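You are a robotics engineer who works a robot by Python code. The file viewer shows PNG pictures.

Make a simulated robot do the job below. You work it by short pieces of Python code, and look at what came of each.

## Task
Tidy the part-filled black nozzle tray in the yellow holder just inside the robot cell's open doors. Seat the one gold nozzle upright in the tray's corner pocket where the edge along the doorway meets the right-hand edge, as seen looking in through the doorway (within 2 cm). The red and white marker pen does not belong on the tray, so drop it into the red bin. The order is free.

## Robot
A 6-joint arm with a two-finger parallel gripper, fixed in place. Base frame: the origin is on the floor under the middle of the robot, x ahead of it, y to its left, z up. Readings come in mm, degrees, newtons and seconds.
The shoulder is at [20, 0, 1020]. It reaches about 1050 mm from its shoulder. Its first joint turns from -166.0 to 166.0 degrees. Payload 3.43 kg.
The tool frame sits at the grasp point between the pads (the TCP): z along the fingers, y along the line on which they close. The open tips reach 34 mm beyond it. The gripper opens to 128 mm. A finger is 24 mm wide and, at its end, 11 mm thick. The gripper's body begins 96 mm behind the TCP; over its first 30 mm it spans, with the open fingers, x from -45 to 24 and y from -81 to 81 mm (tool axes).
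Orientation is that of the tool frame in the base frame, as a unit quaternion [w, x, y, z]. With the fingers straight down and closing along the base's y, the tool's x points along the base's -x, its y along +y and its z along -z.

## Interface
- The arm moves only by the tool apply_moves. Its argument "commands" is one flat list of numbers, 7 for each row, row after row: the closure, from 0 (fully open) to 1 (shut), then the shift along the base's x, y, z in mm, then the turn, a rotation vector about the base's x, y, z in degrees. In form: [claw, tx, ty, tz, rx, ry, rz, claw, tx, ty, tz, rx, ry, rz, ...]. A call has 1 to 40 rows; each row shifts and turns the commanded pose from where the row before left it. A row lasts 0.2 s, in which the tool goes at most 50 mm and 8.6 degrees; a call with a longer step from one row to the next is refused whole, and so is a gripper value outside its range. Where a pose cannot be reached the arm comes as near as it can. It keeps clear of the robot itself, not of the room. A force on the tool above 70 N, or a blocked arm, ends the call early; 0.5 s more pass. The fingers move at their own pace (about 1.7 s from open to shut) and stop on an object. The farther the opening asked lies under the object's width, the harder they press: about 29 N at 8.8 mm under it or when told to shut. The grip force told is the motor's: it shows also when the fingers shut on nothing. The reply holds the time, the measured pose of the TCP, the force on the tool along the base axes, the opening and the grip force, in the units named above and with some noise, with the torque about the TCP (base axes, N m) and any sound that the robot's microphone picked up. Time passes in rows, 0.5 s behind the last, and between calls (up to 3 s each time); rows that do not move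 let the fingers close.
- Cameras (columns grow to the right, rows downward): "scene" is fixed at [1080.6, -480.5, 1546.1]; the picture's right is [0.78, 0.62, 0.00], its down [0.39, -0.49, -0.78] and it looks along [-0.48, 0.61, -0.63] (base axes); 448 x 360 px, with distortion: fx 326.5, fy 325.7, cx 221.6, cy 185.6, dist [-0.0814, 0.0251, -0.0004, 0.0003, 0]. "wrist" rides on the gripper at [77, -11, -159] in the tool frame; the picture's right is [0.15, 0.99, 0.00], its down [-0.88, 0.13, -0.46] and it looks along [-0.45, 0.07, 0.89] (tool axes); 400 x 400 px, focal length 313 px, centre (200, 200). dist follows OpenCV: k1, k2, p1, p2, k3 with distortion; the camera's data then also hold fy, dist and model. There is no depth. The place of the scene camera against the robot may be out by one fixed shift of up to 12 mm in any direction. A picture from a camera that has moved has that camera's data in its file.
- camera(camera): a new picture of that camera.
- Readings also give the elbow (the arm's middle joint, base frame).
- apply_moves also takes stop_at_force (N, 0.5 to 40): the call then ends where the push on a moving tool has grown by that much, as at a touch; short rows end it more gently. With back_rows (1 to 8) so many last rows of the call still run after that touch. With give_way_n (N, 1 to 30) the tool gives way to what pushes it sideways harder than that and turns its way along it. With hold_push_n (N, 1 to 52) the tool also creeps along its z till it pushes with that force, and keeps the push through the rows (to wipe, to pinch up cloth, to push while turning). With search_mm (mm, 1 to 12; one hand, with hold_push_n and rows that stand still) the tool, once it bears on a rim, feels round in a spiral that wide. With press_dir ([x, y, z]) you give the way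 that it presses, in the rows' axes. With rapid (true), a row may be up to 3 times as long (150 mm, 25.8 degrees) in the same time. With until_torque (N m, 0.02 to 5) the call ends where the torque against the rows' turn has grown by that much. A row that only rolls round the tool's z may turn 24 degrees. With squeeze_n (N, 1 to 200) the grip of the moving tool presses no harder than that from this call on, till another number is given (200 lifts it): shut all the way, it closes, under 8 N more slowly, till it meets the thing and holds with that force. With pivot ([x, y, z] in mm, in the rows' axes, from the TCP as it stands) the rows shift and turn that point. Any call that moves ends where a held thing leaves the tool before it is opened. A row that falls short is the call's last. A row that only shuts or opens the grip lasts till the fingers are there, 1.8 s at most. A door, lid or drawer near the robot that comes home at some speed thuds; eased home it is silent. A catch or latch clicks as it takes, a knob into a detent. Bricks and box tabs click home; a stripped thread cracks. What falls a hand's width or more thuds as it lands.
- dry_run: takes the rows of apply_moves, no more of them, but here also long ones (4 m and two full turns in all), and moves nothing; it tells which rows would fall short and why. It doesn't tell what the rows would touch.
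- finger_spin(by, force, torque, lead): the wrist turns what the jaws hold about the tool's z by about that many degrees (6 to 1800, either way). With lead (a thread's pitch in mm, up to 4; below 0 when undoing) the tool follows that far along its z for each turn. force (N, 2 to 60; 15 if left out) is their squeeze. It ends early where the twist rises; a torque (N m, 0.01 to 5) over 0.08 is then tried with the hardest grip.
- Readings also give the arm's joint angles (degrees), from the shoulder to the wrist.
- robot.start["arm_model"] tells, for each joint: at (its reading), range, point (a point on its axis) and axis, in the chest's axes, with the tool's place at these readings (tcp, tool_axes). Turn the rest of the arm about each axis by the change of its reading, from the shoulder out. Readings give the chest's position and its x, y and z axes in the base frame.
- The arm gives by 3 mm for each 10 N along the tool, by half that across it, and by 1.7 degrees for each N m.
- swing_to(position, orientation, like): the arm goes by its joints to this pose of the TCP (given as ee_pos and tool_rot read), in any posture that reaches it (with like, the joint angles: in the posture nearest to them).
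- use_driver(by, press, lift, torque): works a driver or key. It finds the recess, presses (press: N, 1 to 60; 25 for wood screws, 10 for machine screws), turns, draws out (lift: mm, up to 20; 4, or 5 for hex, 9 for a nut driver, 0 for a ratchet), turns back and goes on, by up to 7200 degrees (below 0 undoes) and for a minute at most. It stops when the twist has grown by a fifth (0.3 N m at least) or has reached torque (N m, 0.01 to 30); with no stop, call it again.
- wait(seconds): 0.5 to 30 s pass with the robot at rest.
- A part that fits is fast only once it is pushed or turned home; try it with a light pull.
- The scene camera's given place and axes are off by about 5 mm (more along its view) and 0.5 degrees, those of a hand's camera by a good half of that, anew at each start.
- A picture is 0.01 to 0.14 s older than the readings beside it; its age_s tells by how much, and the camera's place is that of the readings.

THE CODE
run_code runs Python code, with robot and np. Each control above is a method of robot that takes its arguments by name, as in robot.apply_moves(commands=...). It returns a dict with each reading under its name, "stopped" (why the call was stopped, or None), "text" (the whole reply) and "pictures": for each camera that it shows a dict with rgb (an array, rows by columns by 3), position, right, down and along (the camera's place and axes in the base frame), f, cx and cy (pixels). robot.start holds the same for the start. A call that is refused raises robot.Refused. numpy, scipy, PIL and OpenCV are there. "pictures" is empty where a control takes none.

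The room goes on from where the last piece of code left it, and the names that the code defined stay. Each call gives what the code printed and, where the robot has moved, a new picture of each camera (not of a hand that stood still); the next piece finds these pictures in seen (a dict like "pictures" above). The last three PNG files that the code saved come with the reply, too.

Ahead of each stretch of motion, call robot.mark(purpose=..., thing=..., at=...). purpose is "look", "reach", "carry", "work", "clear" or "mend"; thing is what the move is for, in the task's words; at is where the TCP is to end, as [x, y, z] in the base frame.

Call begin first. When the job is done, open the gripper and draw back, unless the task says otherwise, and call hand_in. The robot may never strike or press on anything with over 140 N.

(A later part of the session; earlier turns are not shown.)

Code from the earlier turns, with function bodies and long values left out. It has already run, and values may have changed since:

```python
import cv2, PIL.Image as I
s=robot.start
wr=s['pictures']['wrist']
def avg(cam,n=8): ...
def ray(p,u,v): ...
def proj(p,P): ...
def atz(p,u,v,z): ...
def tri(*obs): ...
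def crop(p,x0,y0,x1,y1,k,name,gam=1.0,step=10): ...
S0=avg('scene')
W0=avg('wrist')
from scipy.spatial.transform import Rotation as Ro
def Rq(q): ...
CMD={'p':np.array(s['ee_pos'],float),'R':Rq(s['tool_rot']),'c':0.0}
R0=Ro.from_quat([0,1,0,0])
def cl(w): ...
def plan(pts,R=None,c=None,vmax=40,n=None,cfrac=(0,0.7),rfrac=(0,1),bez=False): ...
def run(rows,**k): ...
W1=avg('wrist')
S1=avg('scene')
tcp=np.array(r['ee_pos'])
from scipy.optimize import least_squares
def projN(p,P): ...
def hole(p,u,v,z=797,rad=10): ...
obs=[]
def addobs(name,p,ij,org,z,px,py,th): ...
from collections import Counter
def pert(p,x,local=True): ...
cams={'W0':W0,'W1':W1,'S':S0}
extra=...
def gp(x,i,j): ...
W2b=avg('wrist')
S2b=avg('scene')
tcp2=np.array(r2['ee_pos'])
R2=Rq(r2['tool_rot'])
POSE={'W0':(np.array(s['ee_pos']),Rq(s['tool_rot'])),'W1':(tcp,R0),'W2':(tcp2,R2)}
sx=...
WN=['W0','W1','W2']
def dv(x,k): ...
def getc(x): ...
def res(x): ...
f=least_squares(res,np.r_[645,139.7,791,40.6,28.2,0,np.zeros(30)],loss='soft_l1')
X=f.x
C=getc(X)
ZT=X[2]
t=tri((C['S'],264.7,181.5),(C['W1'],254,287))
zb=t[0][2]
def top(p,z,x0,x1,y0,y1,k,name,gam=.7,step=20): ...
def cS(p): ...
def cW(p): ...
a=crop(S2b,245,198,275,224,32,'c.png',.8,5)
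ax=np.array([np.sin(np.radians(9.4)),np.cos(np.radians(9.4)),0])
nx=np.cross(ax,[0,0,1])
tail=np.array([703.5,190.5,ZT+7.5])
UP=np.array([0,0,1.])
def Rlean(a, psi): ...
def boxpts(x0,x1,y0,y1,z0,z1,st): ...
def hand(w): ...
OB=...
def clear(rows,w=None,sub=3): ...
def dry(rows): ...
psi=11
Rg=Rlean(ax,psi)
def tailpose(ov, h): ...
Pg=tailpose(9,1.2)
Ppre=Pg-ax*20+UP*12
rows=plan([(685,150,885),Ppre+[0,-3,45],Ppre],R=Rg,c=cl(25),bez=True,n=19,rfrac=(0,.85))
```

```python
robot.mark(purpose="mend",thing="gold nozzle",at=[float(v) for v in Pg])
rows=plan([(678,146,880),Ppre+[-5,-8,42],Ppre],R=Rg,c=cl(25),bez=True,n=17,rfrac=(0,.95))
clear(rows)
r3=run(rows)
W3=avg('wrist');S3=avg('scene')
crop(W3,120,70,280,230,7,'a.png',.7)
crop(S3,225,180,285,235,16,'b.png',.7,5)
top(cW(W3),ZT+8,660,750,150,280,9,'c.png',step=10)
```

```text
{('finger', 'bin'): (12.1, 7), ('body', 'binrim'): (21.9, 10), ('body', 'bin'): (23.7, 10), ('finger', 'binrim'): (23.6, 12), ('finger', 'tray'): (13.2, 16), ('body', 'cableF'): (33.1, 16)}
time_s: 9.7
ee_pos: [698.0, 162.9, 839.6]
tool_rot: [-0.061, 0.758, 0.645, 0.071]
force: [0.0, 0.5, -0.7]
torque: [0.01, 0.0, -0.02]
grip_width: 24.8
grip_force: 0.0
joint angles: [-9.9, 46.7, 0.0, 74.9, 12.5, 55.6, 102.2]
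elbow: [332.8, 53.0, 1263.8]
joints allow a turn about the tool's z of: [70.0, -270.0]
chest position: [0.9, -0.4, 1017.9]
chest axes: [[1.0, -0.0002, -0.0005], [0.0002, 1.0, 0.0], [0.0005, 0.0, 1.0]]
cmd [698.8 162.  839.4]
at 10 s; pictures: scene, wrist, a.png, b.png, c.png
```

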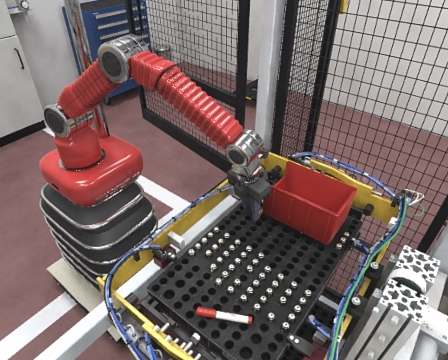

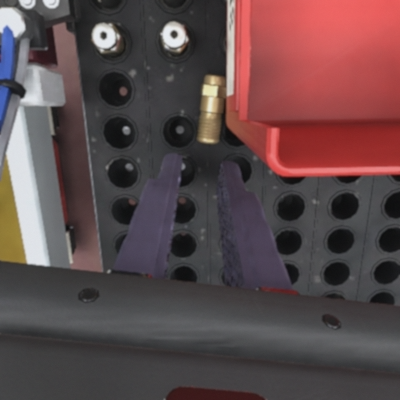

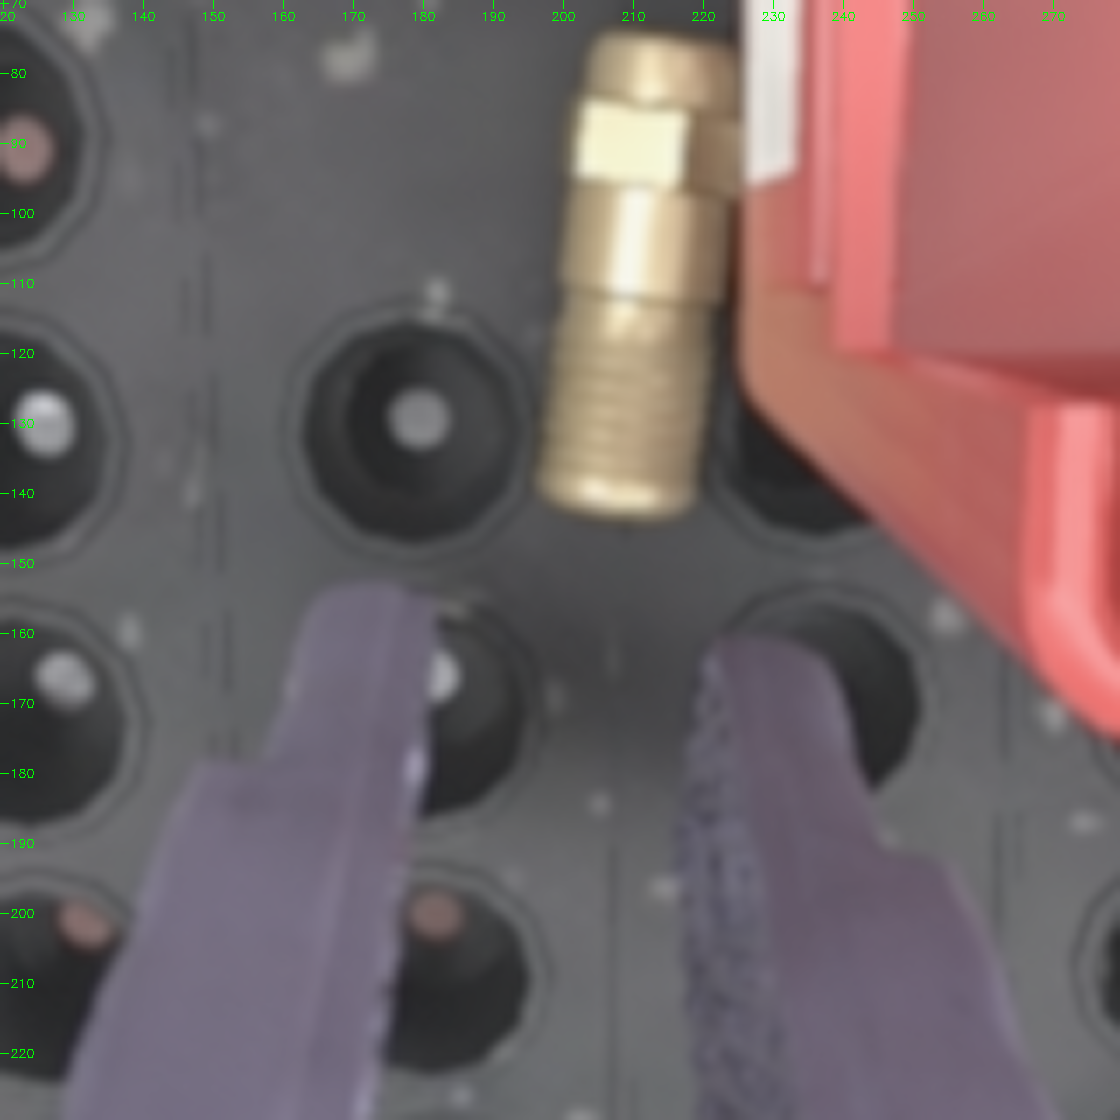

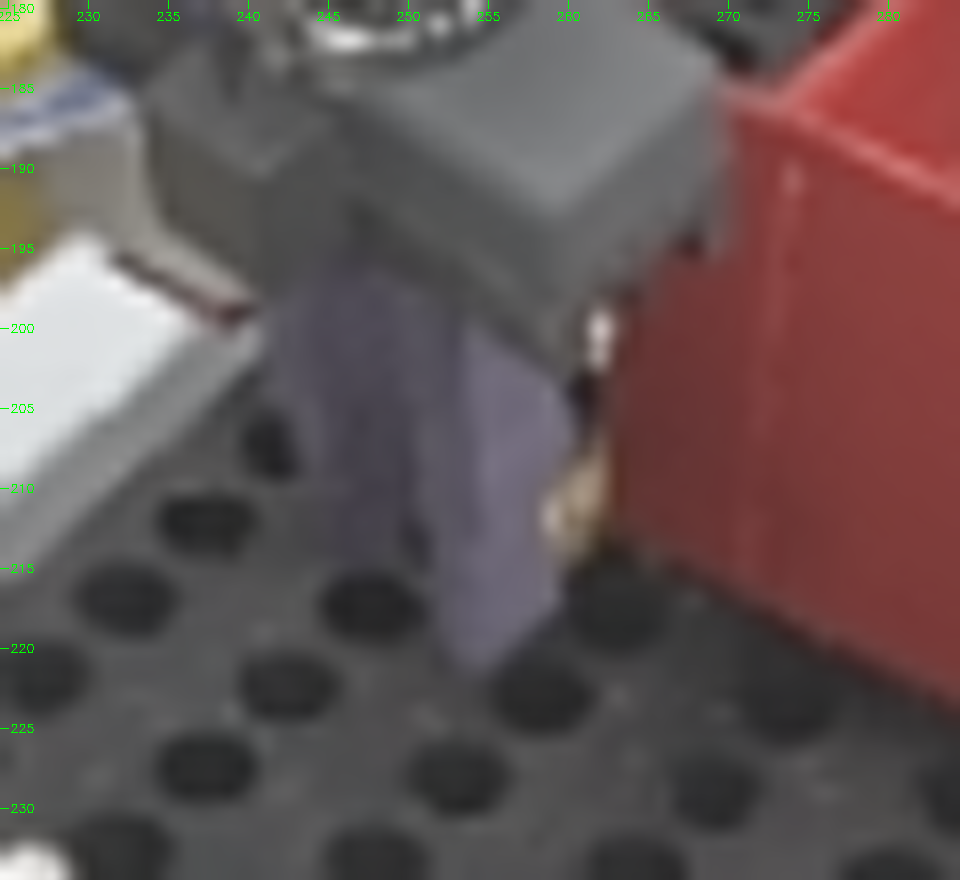

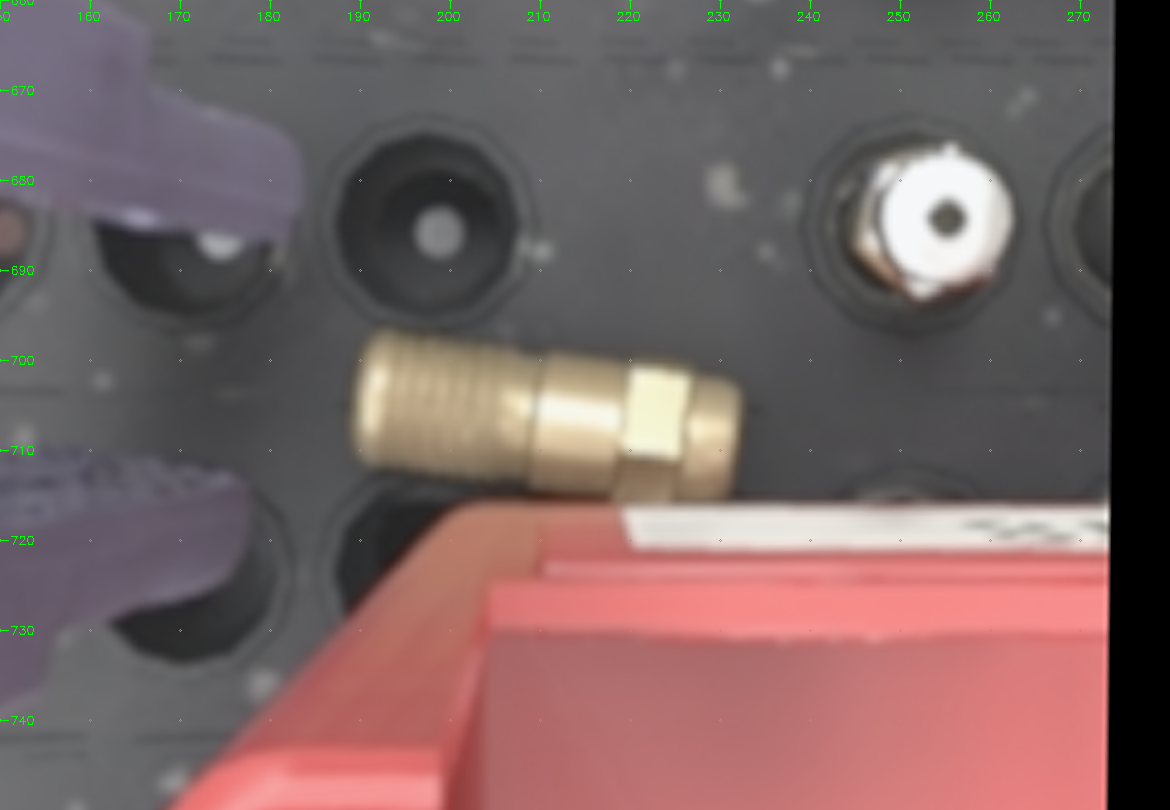

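```python
def addview(n,W,r,ij,th=.6):
    global X,C,ZT
    cams[n]=W;POSE[n]=(np.array(r['ee_pos']),Rq(r['tool_rot']))
    if n not in WN: WN.append(n);X=np.r_[X,np.zeros(6)]
    addobs(n,cW(W),ij,X[:2],X[2],X[3],X[4],th)
    f=least_squares(res,X,loss='soft_l1');X=f.x;C=getc(X);ZT=X[2]
    print(X.reshape(-1,6),np.sqrt(np.mean(f.fun**2)),Counter(o[0] for o in obs),np.sqrt(np.diag(np.linalg.inv(f.jac.T@f.jac)))[:3])
addview('W3',W3,r3,[(1,2),(0,2),(0,1),(0,3),(3,0),(3,-1),(4,0),(4,-1),(4,-2)])
w3=cW(W3);tcp3,R3=POSE['W3']
print('tips',[proj(w3,tcp3+R3.apply([dx,dy,33])).round(1) for dx,dy in((12,-12.4),(12,12.4),(-12,12.4))])
print('tail',atz(w3,207.6,143.5,ZT+7.5),'head',atz(w3,214.7,74.3,ZT+7.5),'hole',atz(w3,*hole(w3,178,131,ZT)[0],ZT),gp(X,1,2))
print('bin corner',atz(w3,227,127.5,ZT+18.4),atz(C['W1'],233,218,ZT+18.4))
```

```text
[[644.37 139.3  789.93  40.59  28.24   0.01]
 [  5.08   8.71   6.1   -0.24   0.24   0.08]
 [ -0.16  -1.46   0.54   0.06   0.03   0.  ]
 [ -0.28   0.02  -0.01   0.04  -0.01  -0.01]
 [ -0.26  -0.17  -0.66   0.06  -0.01   0.01]
 [  0.43   0.88  -0.05  -0.04   0.03   0.05]
 [  0.09  -0.68   1.15  -0.07   0.06  -0.03]] 0.4250956324286396 Counter({'S': 46, 'W0': 15, 'W1': 14, 'W2': 10, 'W3': 5}) [0.69 0.77 1.07]
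tips [array([183.9, 156.3]), array([222.3, 161.7]), array([216., 195.])]
tail [704.34 189.13 797.43] head [709.24 232.23 797.43] hole [684.89 196.85 789.93] [684.94 195.8  789.93]
bin corner [716.09 199.98 808.33] [735.37 197.9  808.33]
at 10 s; pictures: none, as the robot has not moved
```

```python
tail=np.array([704.6,189.4,ZT+7.5])
Pg=tailpose(9.6,1.0);print(Pg)
r=run(plan([Pg+[-1,-6,1],Pg],bez=True,n=6),stop_at_force=3)
W4=avg('wrist');S4=avg('scene',4)
crop(W4,140,90,270,220,8,'a.png',.7)
crop(S4,225,180,285,235,16,'b.png',.7,5)
```

```text
[703.25 181.22 826.59]
time_s: 11.6
ee_pos: [702.1, 183.3, 829.1]
tool_rot: [-0.061, 0.758, 0.645, 0.071]
force: [-0.3, -0.4, 0.0]
torque: [-0.02, 0.0, 0.02]
grip_width: 24.8
grip_force: 0.1
joint angles: [-11.4, 48.6, 0.0, 73.2, 12.4, 55.1, 103.7]
elbow: [337.1, 64.1, 1253.4]
joints allow a turn about the tool's z of: [60.0, -270.0]
chest position: [0.9, -0.4, 1017.9]
chest axes: [[1.0, -0.0001, -0.0005], [0.0001, 1.0, 0.0], [0.0005, 0.0, 1.0]]
cmd [703.2 181.2 826.6]
at 12 s; pictures: scene, wrist, a.png, b.png
```

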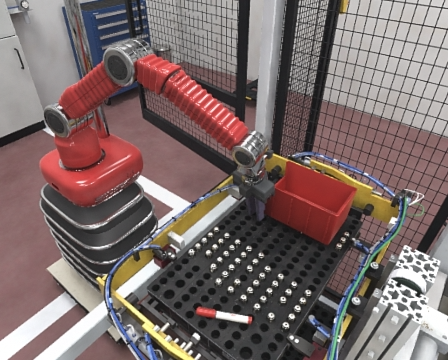

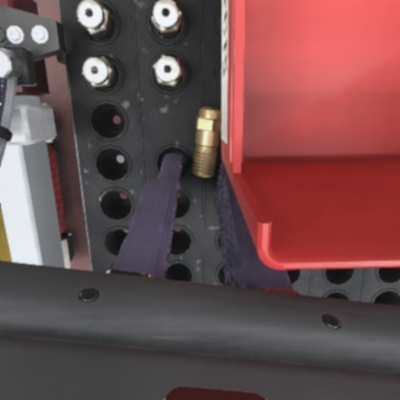

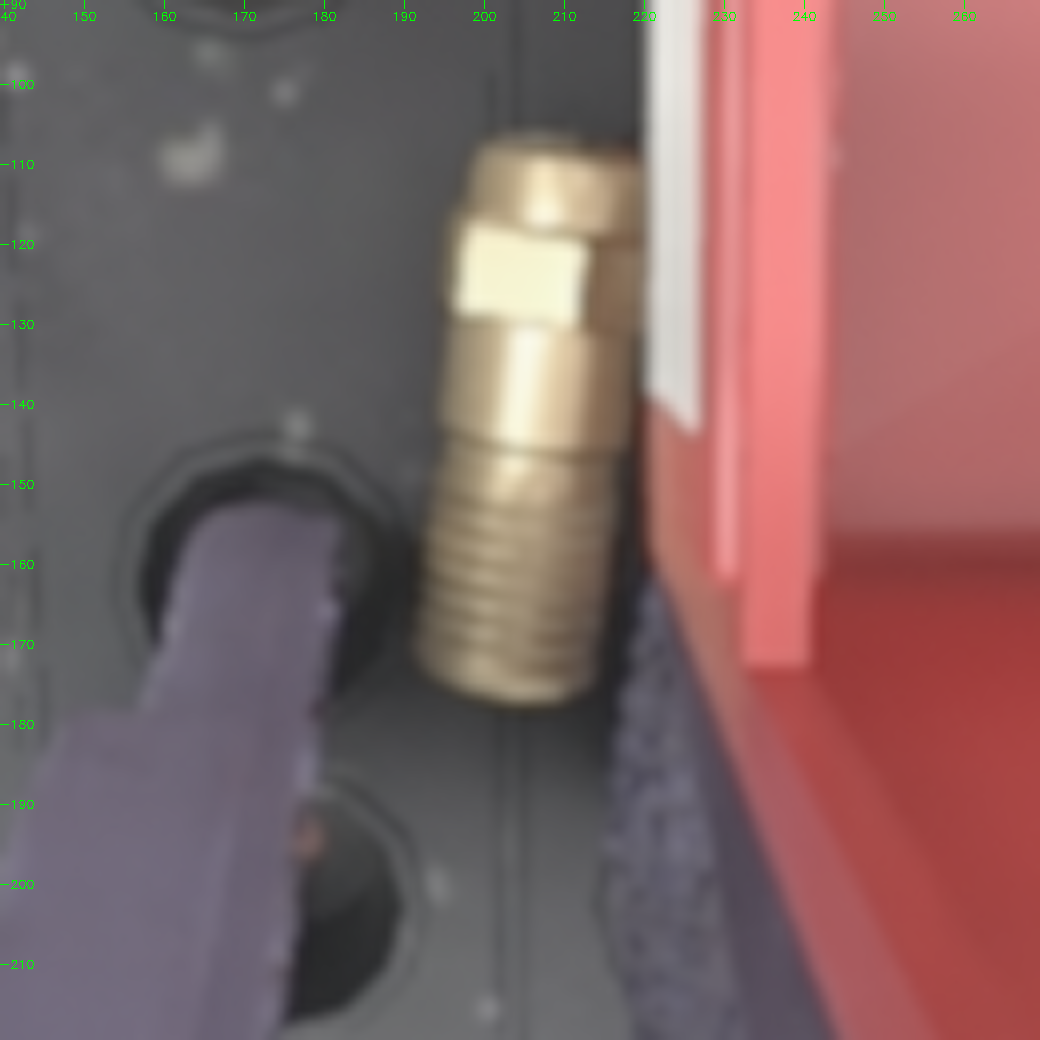

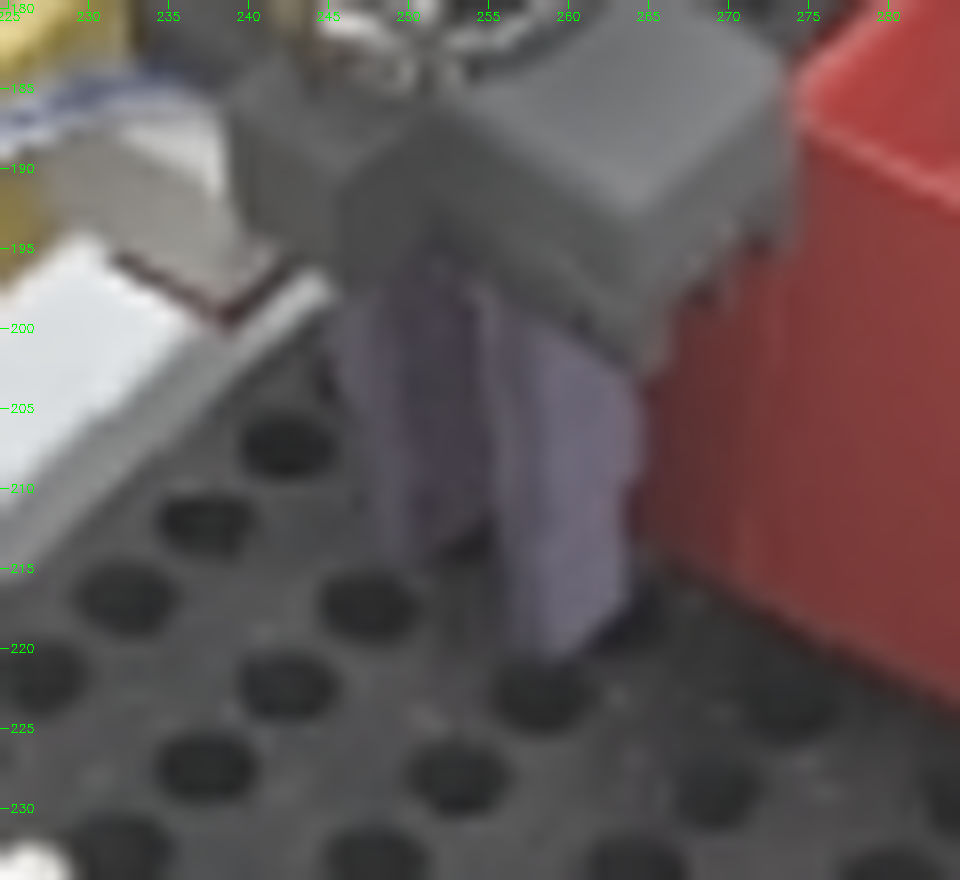

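```python
A0=np.stack([W0['right'],W0['down'],W0['along']],1);RC=Rq(s['tool_rot']).as_matrix().T@A0
PC=Rq(s['tool_rot']).inv().apply(wr['position']-np.array(s['ee_pos']))
def posefrom(W):
    A=np.stack([W['right'],W['down'],W['along']],1);R=Ro.from_matrix(A@RC.T);return W['position']-R.apply(PC),R
print(PC,posefrom(W4)[0],posefrom(W3)[0],posefrom(W1)[0])
w4=cW(W4);print('tail',atz(w4,202.7,174,ZT+7.5),[atz(w4,*hole(w4,*proj(w4,gp(X,0,j)),ZT)[0],ZT)-gp(X,0,j) for j in(1,2,3)])
r=run(plan([CMD['p']+[1.3,-0.8,-3]],n=2),stop_at_force=2.5)
W5=avg('wrist',4);crop(W5,140,90,270,220,8,'a.png',.7)
```

```text
[  77.6   -10.18 -160.12] [700.26 183.21 827.53] [696.91 163.66 837.93] [653.41 149.83 936.23]
tail [703.8  190.06 797.43] [array([-0.93,  0.49,  0.  ]), array([-0.97,  0.55,  0.  ]), array([-0.72,  0.59,  0.  ])]
time_s: 12.8
ee_pos: [703.4, 182.8, 825.0]
tool_rot: [-0.061, 0.758, 0.645, 0.071]
force: [0.3, 0.1, 1.3]
torque: [-0.02, 0.01, 0.05]
grip_width: 24.7
grip_force: 0.1
joint angles: [-11.3, 48.9, 0.0, 72.8, 12.4, 55.1, 103.7]
elbow: [341.0, 62.2, 1251.6]
joints allow a turn about the tool's z of: [60.0, -270.0]
chest position: [0.9, -0.4, 1017.9]
chest axes: [[1.0, -0.0001, -0.0005], [0.0001, 1.0, 0.0], [0.0005, 0.0, 1.0]]
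stopped in row 2: the force on the tool changed by as much as was asked; the commanded pose now lies on the row's line, as far along as the tool got
cmd [703.4 182.8 825. ]
at 13 s; pictures: scene, wrist, a.png
```

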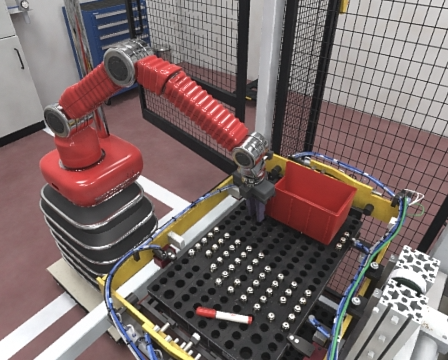

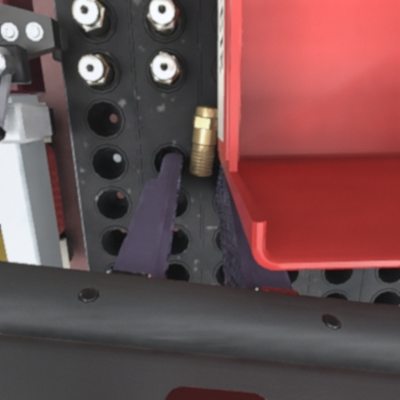

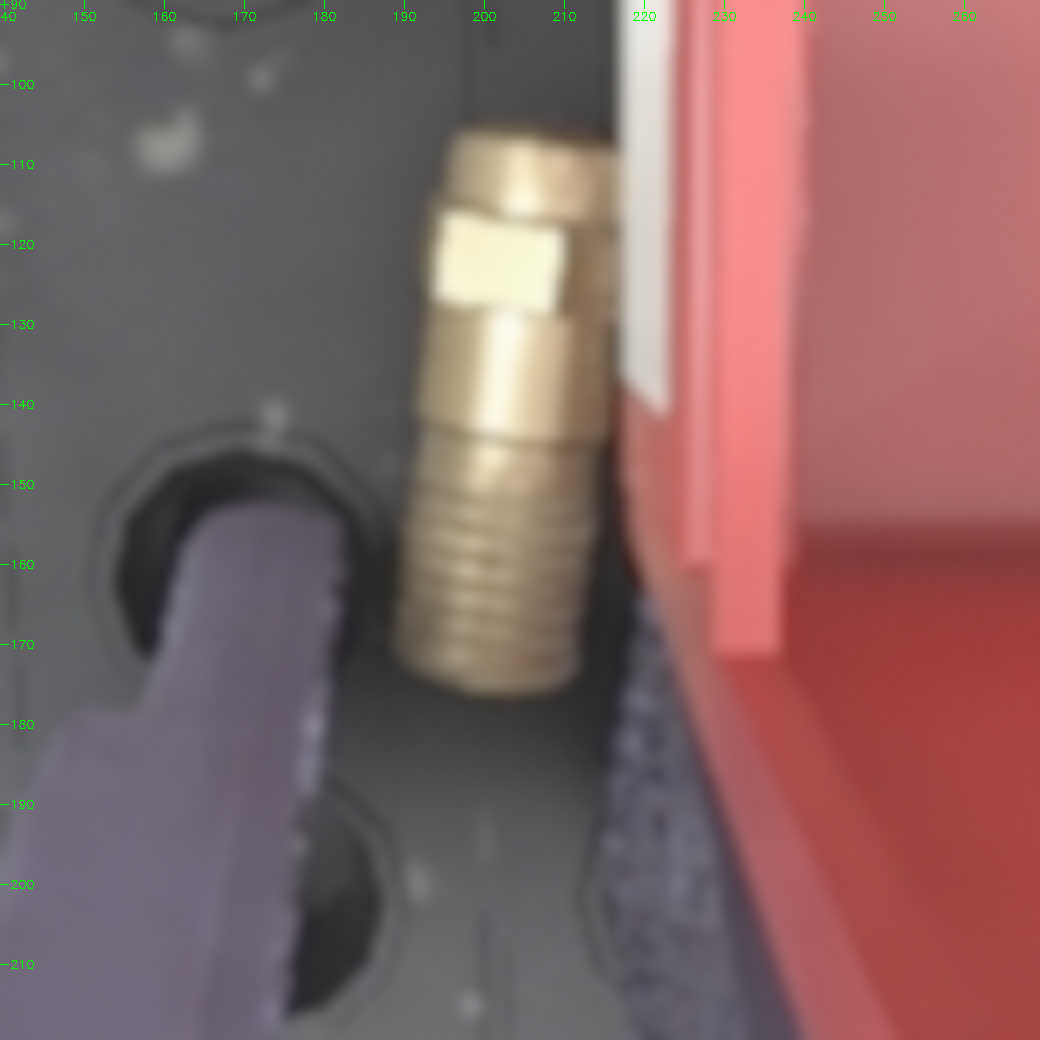

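```python
PC=np.array([77.2,-11,-159.3])
r=run([[1,0,0,0.7,0,0,0],[1,0,0,0,0,0,0],[1,0,0,0,0,0,0],[1,0,0,0,0,0,0]])
W6=avg('wrist',4);crop(W6,140,90,270,220,6,'a.png',.7)
if 9<r['grip_width']<17 and r['grip_force']>10:
    r=run(plan([CMD['p']+[-3,-18,3],CMD['p']+[-3,-42,18]],bez=True,n=5))
    W7=avg('wrist',4);S7=avg('scene',4);crop(W7,140,90,270,220,6,'b.png',.7);crop(S7,220,185,280,240,16,'c.png',.7,5)
```

```text
time_s: 14.2
ee_pos: [702.9, 182.5, 826.5]
tool_rot: [-0.062, 0.758, 0.645, 0.07]
force: [-0.9, -0.3, 0.4]
mean force: [-0.59, 0.12, -0.04]
torque: [0.02, -0.01, 0.03]
grip_width: 12.7
grip_force: 29.2
joint angles: [-11.3, 48.8, 0.0, 72.9, 12.4, 55.2, 103.7]
elbow: [341.0, 62.2, 1251.6]
joints allow a turn about the tool's z of: [60.0, -270.0]
chest position: [0.9, -0.4, 1017.9]
chest axes: [[1.0, 0.0, -0.0005], [0.0, 1.0, 0.0], [0.0005, 0.0, 1.0]]
cmd [703.4 182.8 825.7]
time_s: 15.7
ee_pos: [699.9, 139.0, 845.3]
tool_rot: [-0.062, 0.758, 0.645, 0.07]
force: [-1.0, 0.6, -0.6]
torque: [0.02, 0.02, 0.0]
grip_width: 12.7
grip_force: 29.6
joint angles: [-7.9, 46.1, 0.0, 75.1, 12.4, 56.4, 100.4]
elbow: [332.7, 45.5, 1266.1]
joints allow a turn about the tool's z of: [70.0, -270.0]
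chest position: [0.9, -0.4, 1017.9]
chest axes: [[1.0, 0.0, -0.0005], [0.0, 1.0, 0.0], [0.0005, 0.0, 1.0]]
cmd [700.4 140.8 843.7]
at 16 s; pictures: scene, wrist, a.png, b.png, c.png
```

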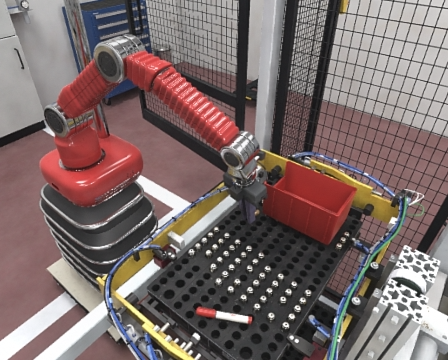

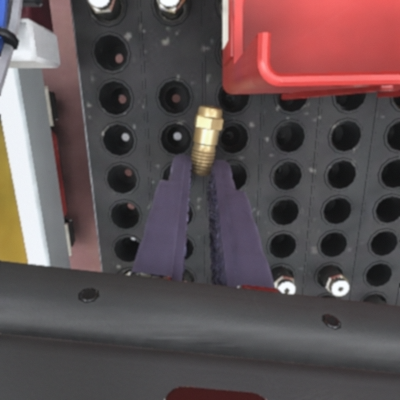

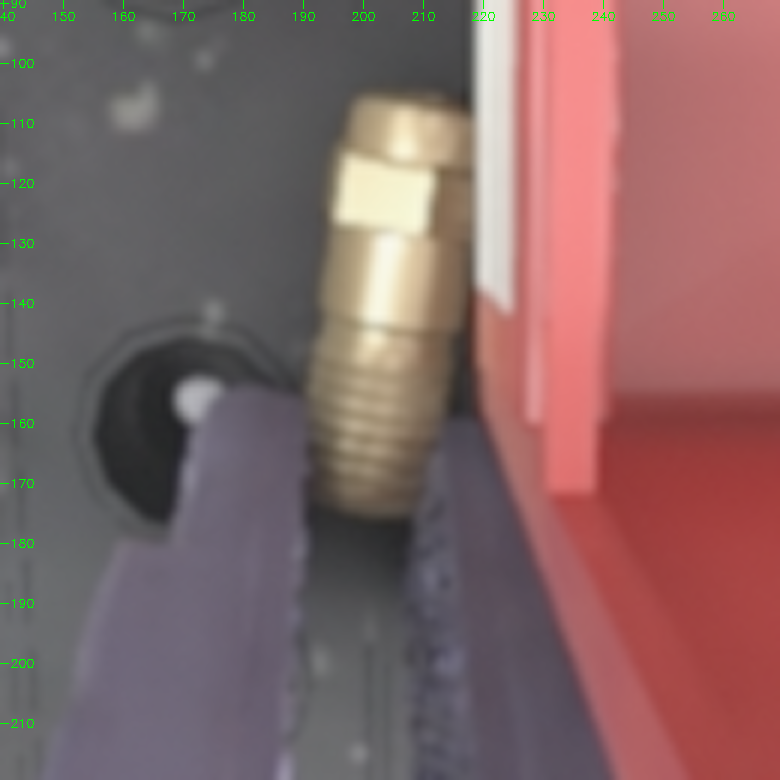

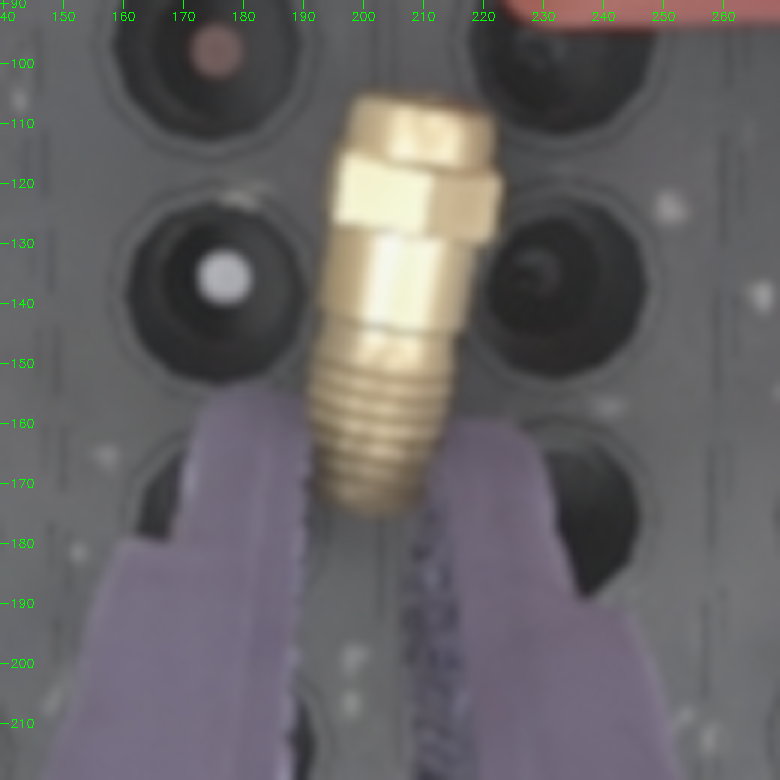

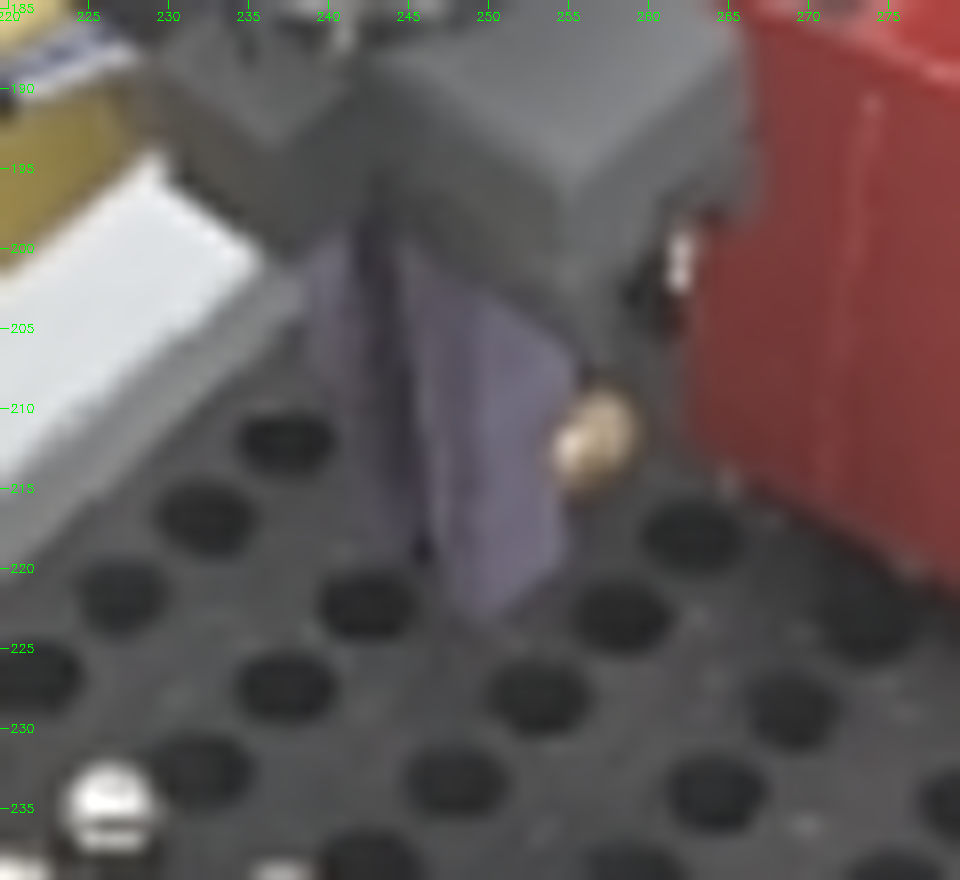

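```python
ZT=789.8
tail_t=Rg.inv().apply(np.array([704.5,190.3,797.3])-[702.9,182.5,826.0]);print(tail_t)
Y=np.array([0,1.,0]);Rl=Rlean(Y,11)
Pl=np.array([706.3,-188,797.3])-Rl.apply(tail_t);print(Pl)
OB.update({'clampR':(560,632,-150,-95,780,862),'wallR':(545,1050,-310,-290,760,872),'cableR':(600,800,-380,-285,850,900),'cableC':(555,615,-300,-130,850,900),'pen':(772,905,-200,-115,780,810)})
rows=plan([(702,125,895),(704,-20,885),Pl+[0,0,75],Pl+[0,0,7]],R=Rl,bez=True,vmax=42)
clear(rows,w=13);dry(rows)
robot.mark(purpose="mend",thing="gold nozzle",at=[float(v) for v in Pl])
r8=run(rows)
W8=avg('wrist');S8=avg('scene',4);crop(W8,0,0,400,300,3,'a.png',.7,20)
top(cW(W8),ZT,610,790,-240,-90,6,'b.png',step=10)
```

```text
[ 2.33  0.3  29.69]
[ 706.   -195.96  826.  ]
{('finger', 'bin'): (39.4, 0), ('finger', 'tray'): (6.8, 13), ('body', 'cableF'): (39.0, 0), ('finger', 'seated'): (33.7, 3), ('body', 'cableC'): (21.2, 13), ('body', 'cableR'): (32.4, 13)}
every row is in reach
time_s: 18.8
ee_pos: [706.2, -198.0, 833.6]
tool_rot: [-0.067, 0.703, 0.705, 0.066]
force: [0.4, 0.6, 0.0]
torque: [-0.01, -0.01, 0.01]
grip_width: 12.7
grip_force: 28.5
joint angles: [19.6, 54.5, 0.0, 61.0, 10.9, 68.5, 65.9]
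elbow: [343.8, -117.7, 1221.7]
joints allow a turn about the tool's z of: [100.0, -230.0]
chest position: [0.9, -0.4, 1017.9]
chest axes: [[1.0, 0.0, -0.0005], [0.0, 1.0, 0.0], [0.0005, 0.0, 1.0]]
cmd [ 706. -196.  833.]
at 19 s; pictures: scene, wrist, a.png, b.png
```

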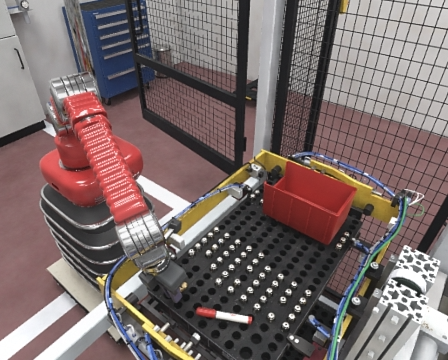

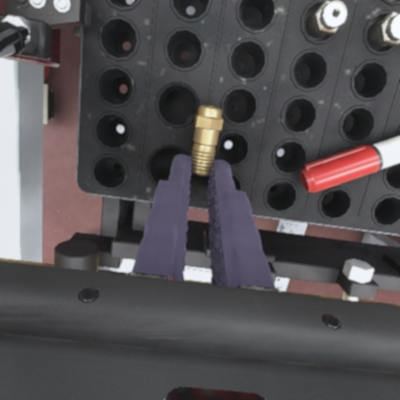

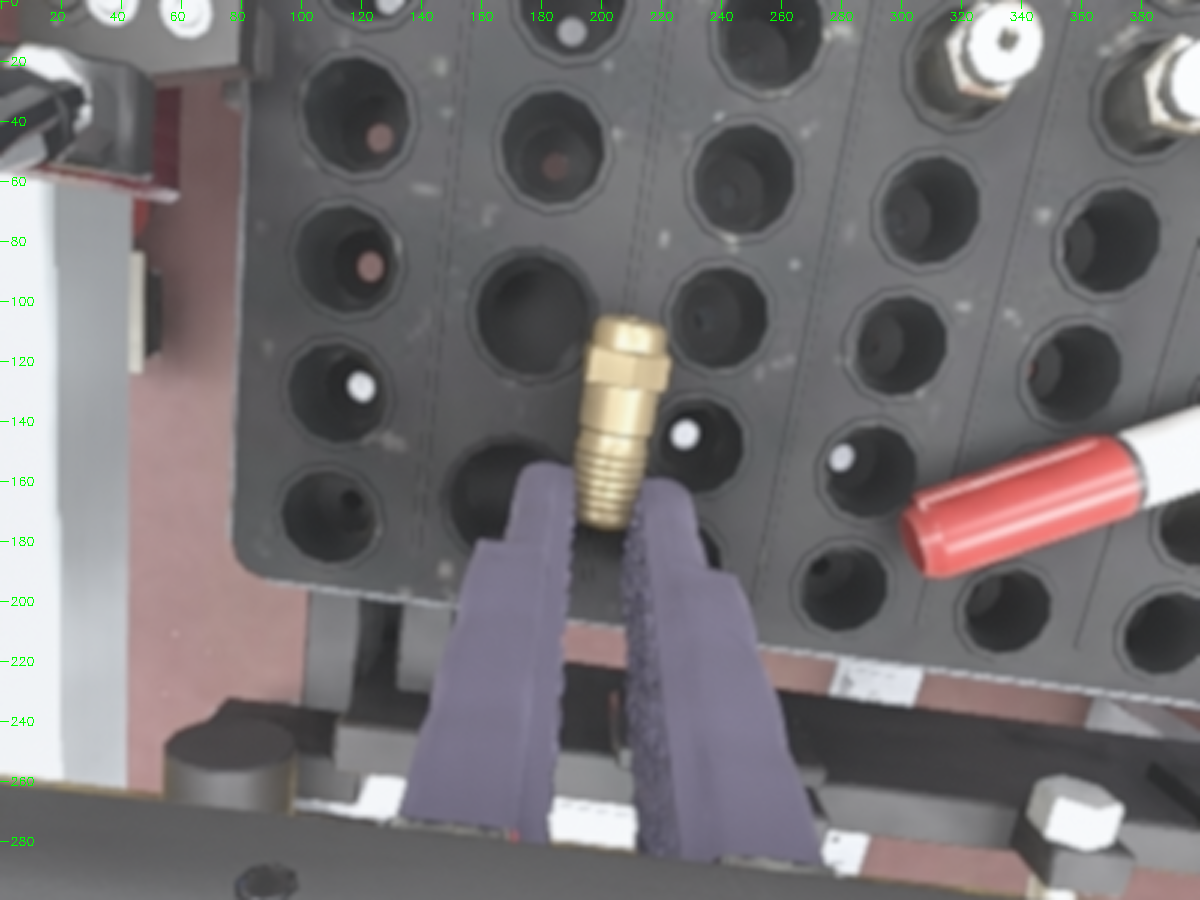

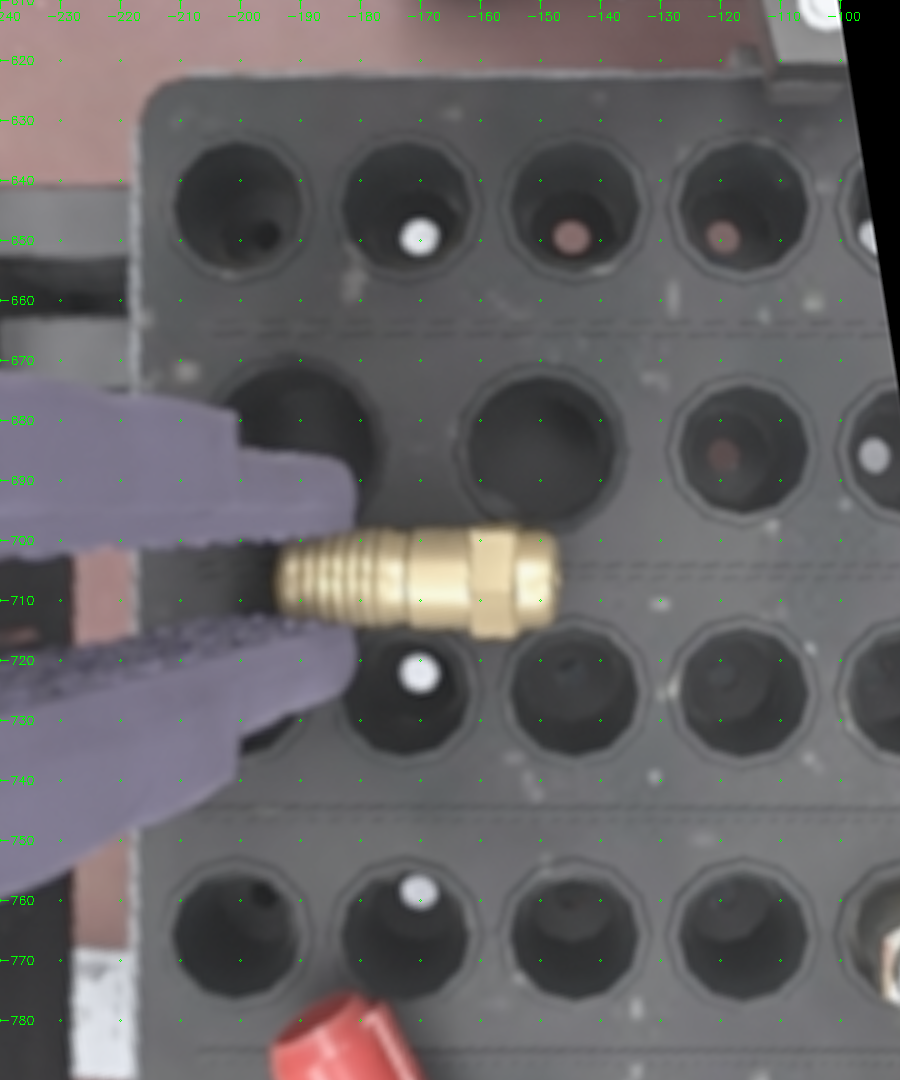

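```python
r=run(plan([CMD['p']+[-0.6,2,-9.5]],n=5),stop_at_force=2)
W9=avg('wrist',3);crop(W9,140,80,270,210,6,'a.png',.7)
if r['stopped']:
    r=run([[cl(13),0,0,0,0,0,0],[cl(17),0,0,0,0,0,0],[cl(24),0,0,0.5,0,0,0],[cl(34),0,0,2.5,0,0,0]])
    W10=avg('wrist',4);crop(W10,140,80,270,210,6,'b.png',.7)
```

```text
time_s: 20.4
ee_pos: [706.9, -194.6, 826.3]
tool_rot: [-0.067, 0.703, 0.705, 0.065]
force: [0.2, -0.2, 1.0]
torque: [-0.02, -0.01, 0.04]
grip_width: 12.7
grip_force: 28.6
joint angles: [19.4, 54.9, 0.0, 61.4, 11.0, 67.8, 65.9]
elbow: [350.1, -118.0, 1216.6]
joints allow a turn about the tool's z of: [100.0, -230.0]
chest position: [0.9, -0.4, 1017.9]
chest axes: [[1.0, 0.0, -0.0005], [0.0, 1.0, 0.0], [0.0005, 0.0, 1.0]]
stopped in row 5: the force on the tool changed by as much as was asked; the commanded pose now lies on the row's line, as far along as the tool got
cmd [ 706.9 -194.6  826.3]
time_s: 21.8
ee_pos: [704.9, -197.0, 828.7]
tool_rot: [-0.067, 0.703, 0.705, 0.065]
force: [-0.2, -0.8, 1.0]
torque: [0.0, 0.0, 0.02]
grip_width: 34.7
grip_force: 0.1
joint angles: [19.5, 54.7, 0.0, 61.2, 11.0, 68.2, 65.9]
elbow: [347.4, -116.8, 1216.7]
joints allow a turn about the tool's z of: [100.0, -230.0]
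chest position: [0.9, -0.4, 1017.9]
chest axes: [[1.0, 0.0, -0.0005], [0.0, 1.0, 0.0], [0.0005, 0.0, 1.0]]
cmd [ 706.9 -194.6  829.3]
at 22 s; pictures: scene, wrist, a.png, b.png
```

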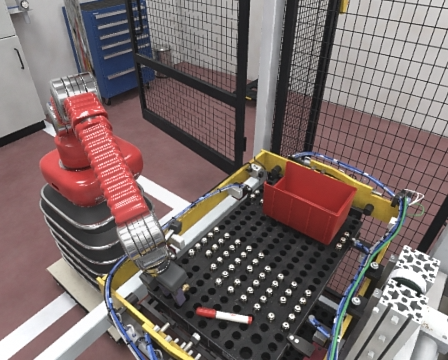

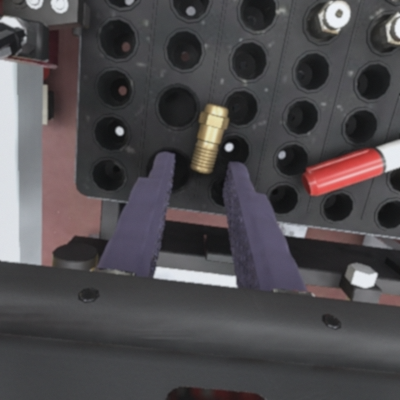

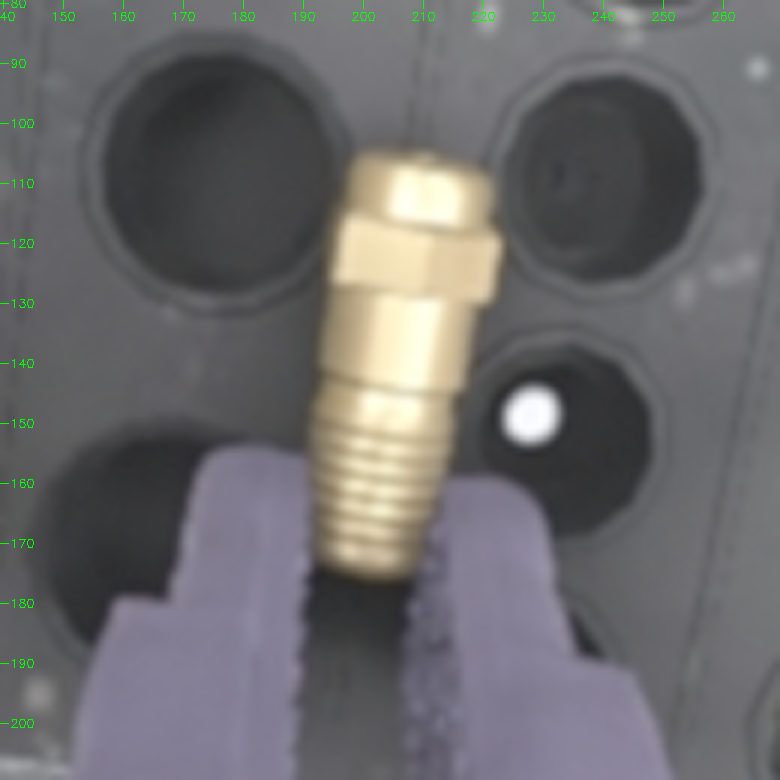

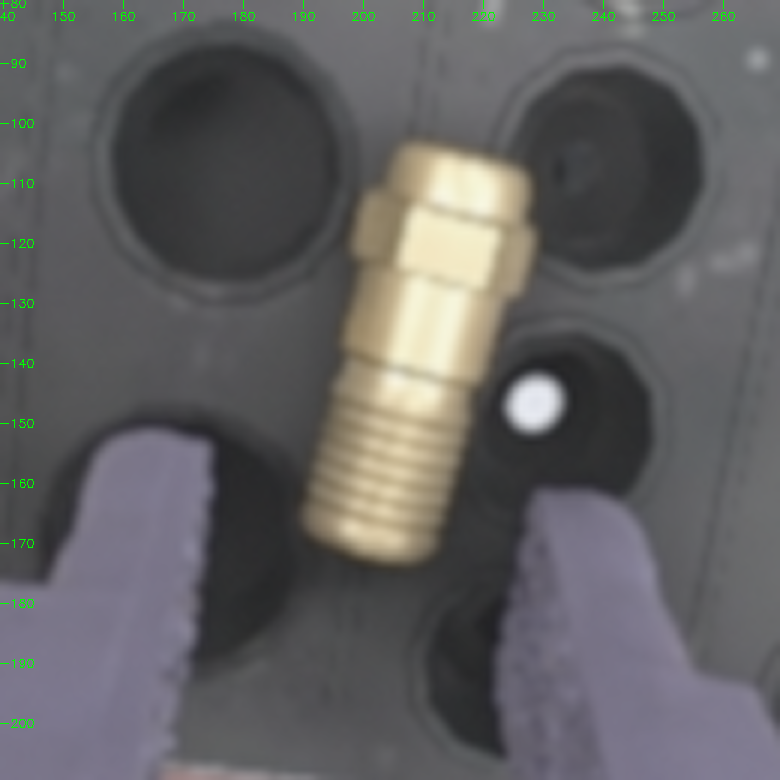

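```python
W10=avg('wrist');w=cW(W10);print(posefrom(W10)[0],posefrom(W8)[0],posefrom(W3)[0],posefrom(W2b)[0])
t0=atz(w,201,170,ZT+7.5);h0=atz(w,217.3,104.6,ZT+8);print(t0,h0,np.linalg.norm(h0-t0))
print([ (atz(w,*hole(w,*proj(w,gp(X,i,j)),ZT)[0],ZT)-gp(X,i,j)).round(1) for i,j in((0,-12),(0,-11),(0,-10),(1,-9),(2,-9),(3,-12),(3,-10))],gp(X,0,-12))
a2=h0-t0;a2[2]=0;a2/=np.linalg.norm(a2);print(np.degrees(np.arctan2(a2[0],a2[1])))
CMD['p']=np.array([705.5,-195.5,829.0])
th=52;Rh=Rlean(a2,-th)
def headpose(sL,h):
    L=t0+a2*sL;L[2]=ZT+h
    return L-Rh.apply([12,0,34])
Ph=headpose(32.5,1.0);print(Ph)
Ph0=Ph+UP*10+a2*4
rows=plan([CMD['p']+[1,8,22],Ph0+[-1,-15,18],Ph0],R=Rh,c=cl(32),bez=True,n=12)
print(np.linalg.norm(rows[:,4:],axis=1).max())
clear(np.vstack([rows,[cl(32),*(Ph-Ph0),0,0,0]]))
az=np.radians(45);b=-np.array([np.cos(az),np.sin(az),0]);Ri=Rlean(b,90-th)
tail_t=Rh.inv().apply(t0-Ph);ax_t=Rh.inv().apply(a2);print(tail_t,Ri.apply(ax_t))
PK=np.array([644.3,-200.3,ZT]);Pi=PK+UP*12-Ri.apply(tail_t);print(Pi)
rv=(Ri*Rh.inv()).as_rotvec(degrees=True);print(rv,np.linalg.norm(rv))
dry(np.vstack([rows,[cl(32),*(Ph-Ph0),0,0,0],[1,0,0,40,0,0,0],[1,*(Pi+UP*15-Ph-UP*40),*rv],[1,0,0,-45,0,0,0]]))
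for u in np.linspace(0,1,9):
    R=Ro.from_rotvec(rv*u,degrees=True)*Rh;print(round(u,2),R.apply([0,0,1]),R.apply([1,0,0]))
a=crop(S1,195,85,275,175,12,'a.png',.8)
for hn,P in hand(50).items():
    lo,hi=P.min(0),P.max(0)
    if hn=='cam':
        for q in projN(C['S'],tcp+R0.apply(boxpts(lo[0],hi[0],lo[1],hi[1],lo[2],hi[2],100))): cv2.circle(a,(int((q[0]-195+.5)*12),int((q[1]-85+.5)*12)),4,(0,255,0),-1)
for q in projN(C['S'],tcp+R0.apply([PC,[0,0,-251]])): cv2.circle(a,(int((q[0]-195+.5)*12),int((q[1]-85+.5)*12)),4,(255,255,0),-1)
I.fromarray(a).save('a.png')
```

```text
[ 704.97 -196.51  829.33] [ 705.66 -197.29  833.47] [697.76 163.76 838.81] [668.16 146.39 881.86]
[ 705.08 -187.16  797.3 ] [ 708.96 -145.2   797.8 ] 42.14502073106427
[array([-0.8, -1.5, -0.1]), array([-0.7, -1.6, -0.1]), array([-0.7, -1.7, -0.1]), array([-0.8, -1.8, -0.1]), array([-1. , -1.9, -0.1]), array([-0.8, -1.3, -0.1]), array([-1. , -1.6, -0.1])] [ 644.45 -199.62  789.93]
5.282352058413986
[ 709.86 -135.48  821.19]
7.826649258403933
{('finger', 'tray'): (0.2, 12), ('finger', 'pen'): (26.6, 12), ('body', 'cableR'): (31.8, 0), ('body', 'cableC'): (18.3, 0), ('body', 'cableF'): (25.4, 12), ('finger', 'seated2'): (25.9, 12), ('cam', 'seated'): (24.2, 12), ('finger', 'seated'): (37.3, 12)}
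[-13.13   0.    55.61] [-0.  0.  1.]
[ 661.19 -183.41  853.7 ]
[ 47.1  100.37 104.28] 152.20250737315305
every row is in reach
0.0 [-0.07 -0.78 -0.62] [ 0.06  0.61 -0.79]
0.12 [-0.04 -0.73 -0.68] [-0.25  0.67 -0.7 ]
0.25 [-0.04 -0.67 -0.75] [-0.54  0.64 -0.54]
0.38 [-0.06 -0.6  -0.8 ] [-0.77  0.53 -0.34]
0.5 [-0.12 -0.53 -0.84] [-0.93  0.36 -0.1 ]
0.62 [-0.19 -0.48 -0.86] [-0.98  0.14  0.13]
0.75 [-0.27 -0.44 -0.85] [-0.93 -0.1   0.35]
0.88 [-0.36 -0.43 -0.83] [-0.79 -0.34  0.51]
1.0 [-0.44 -0.44 -0.79] [-0.56 -0.56  0.62]
at 22 s; pictures: scene, wrist, a.png
```

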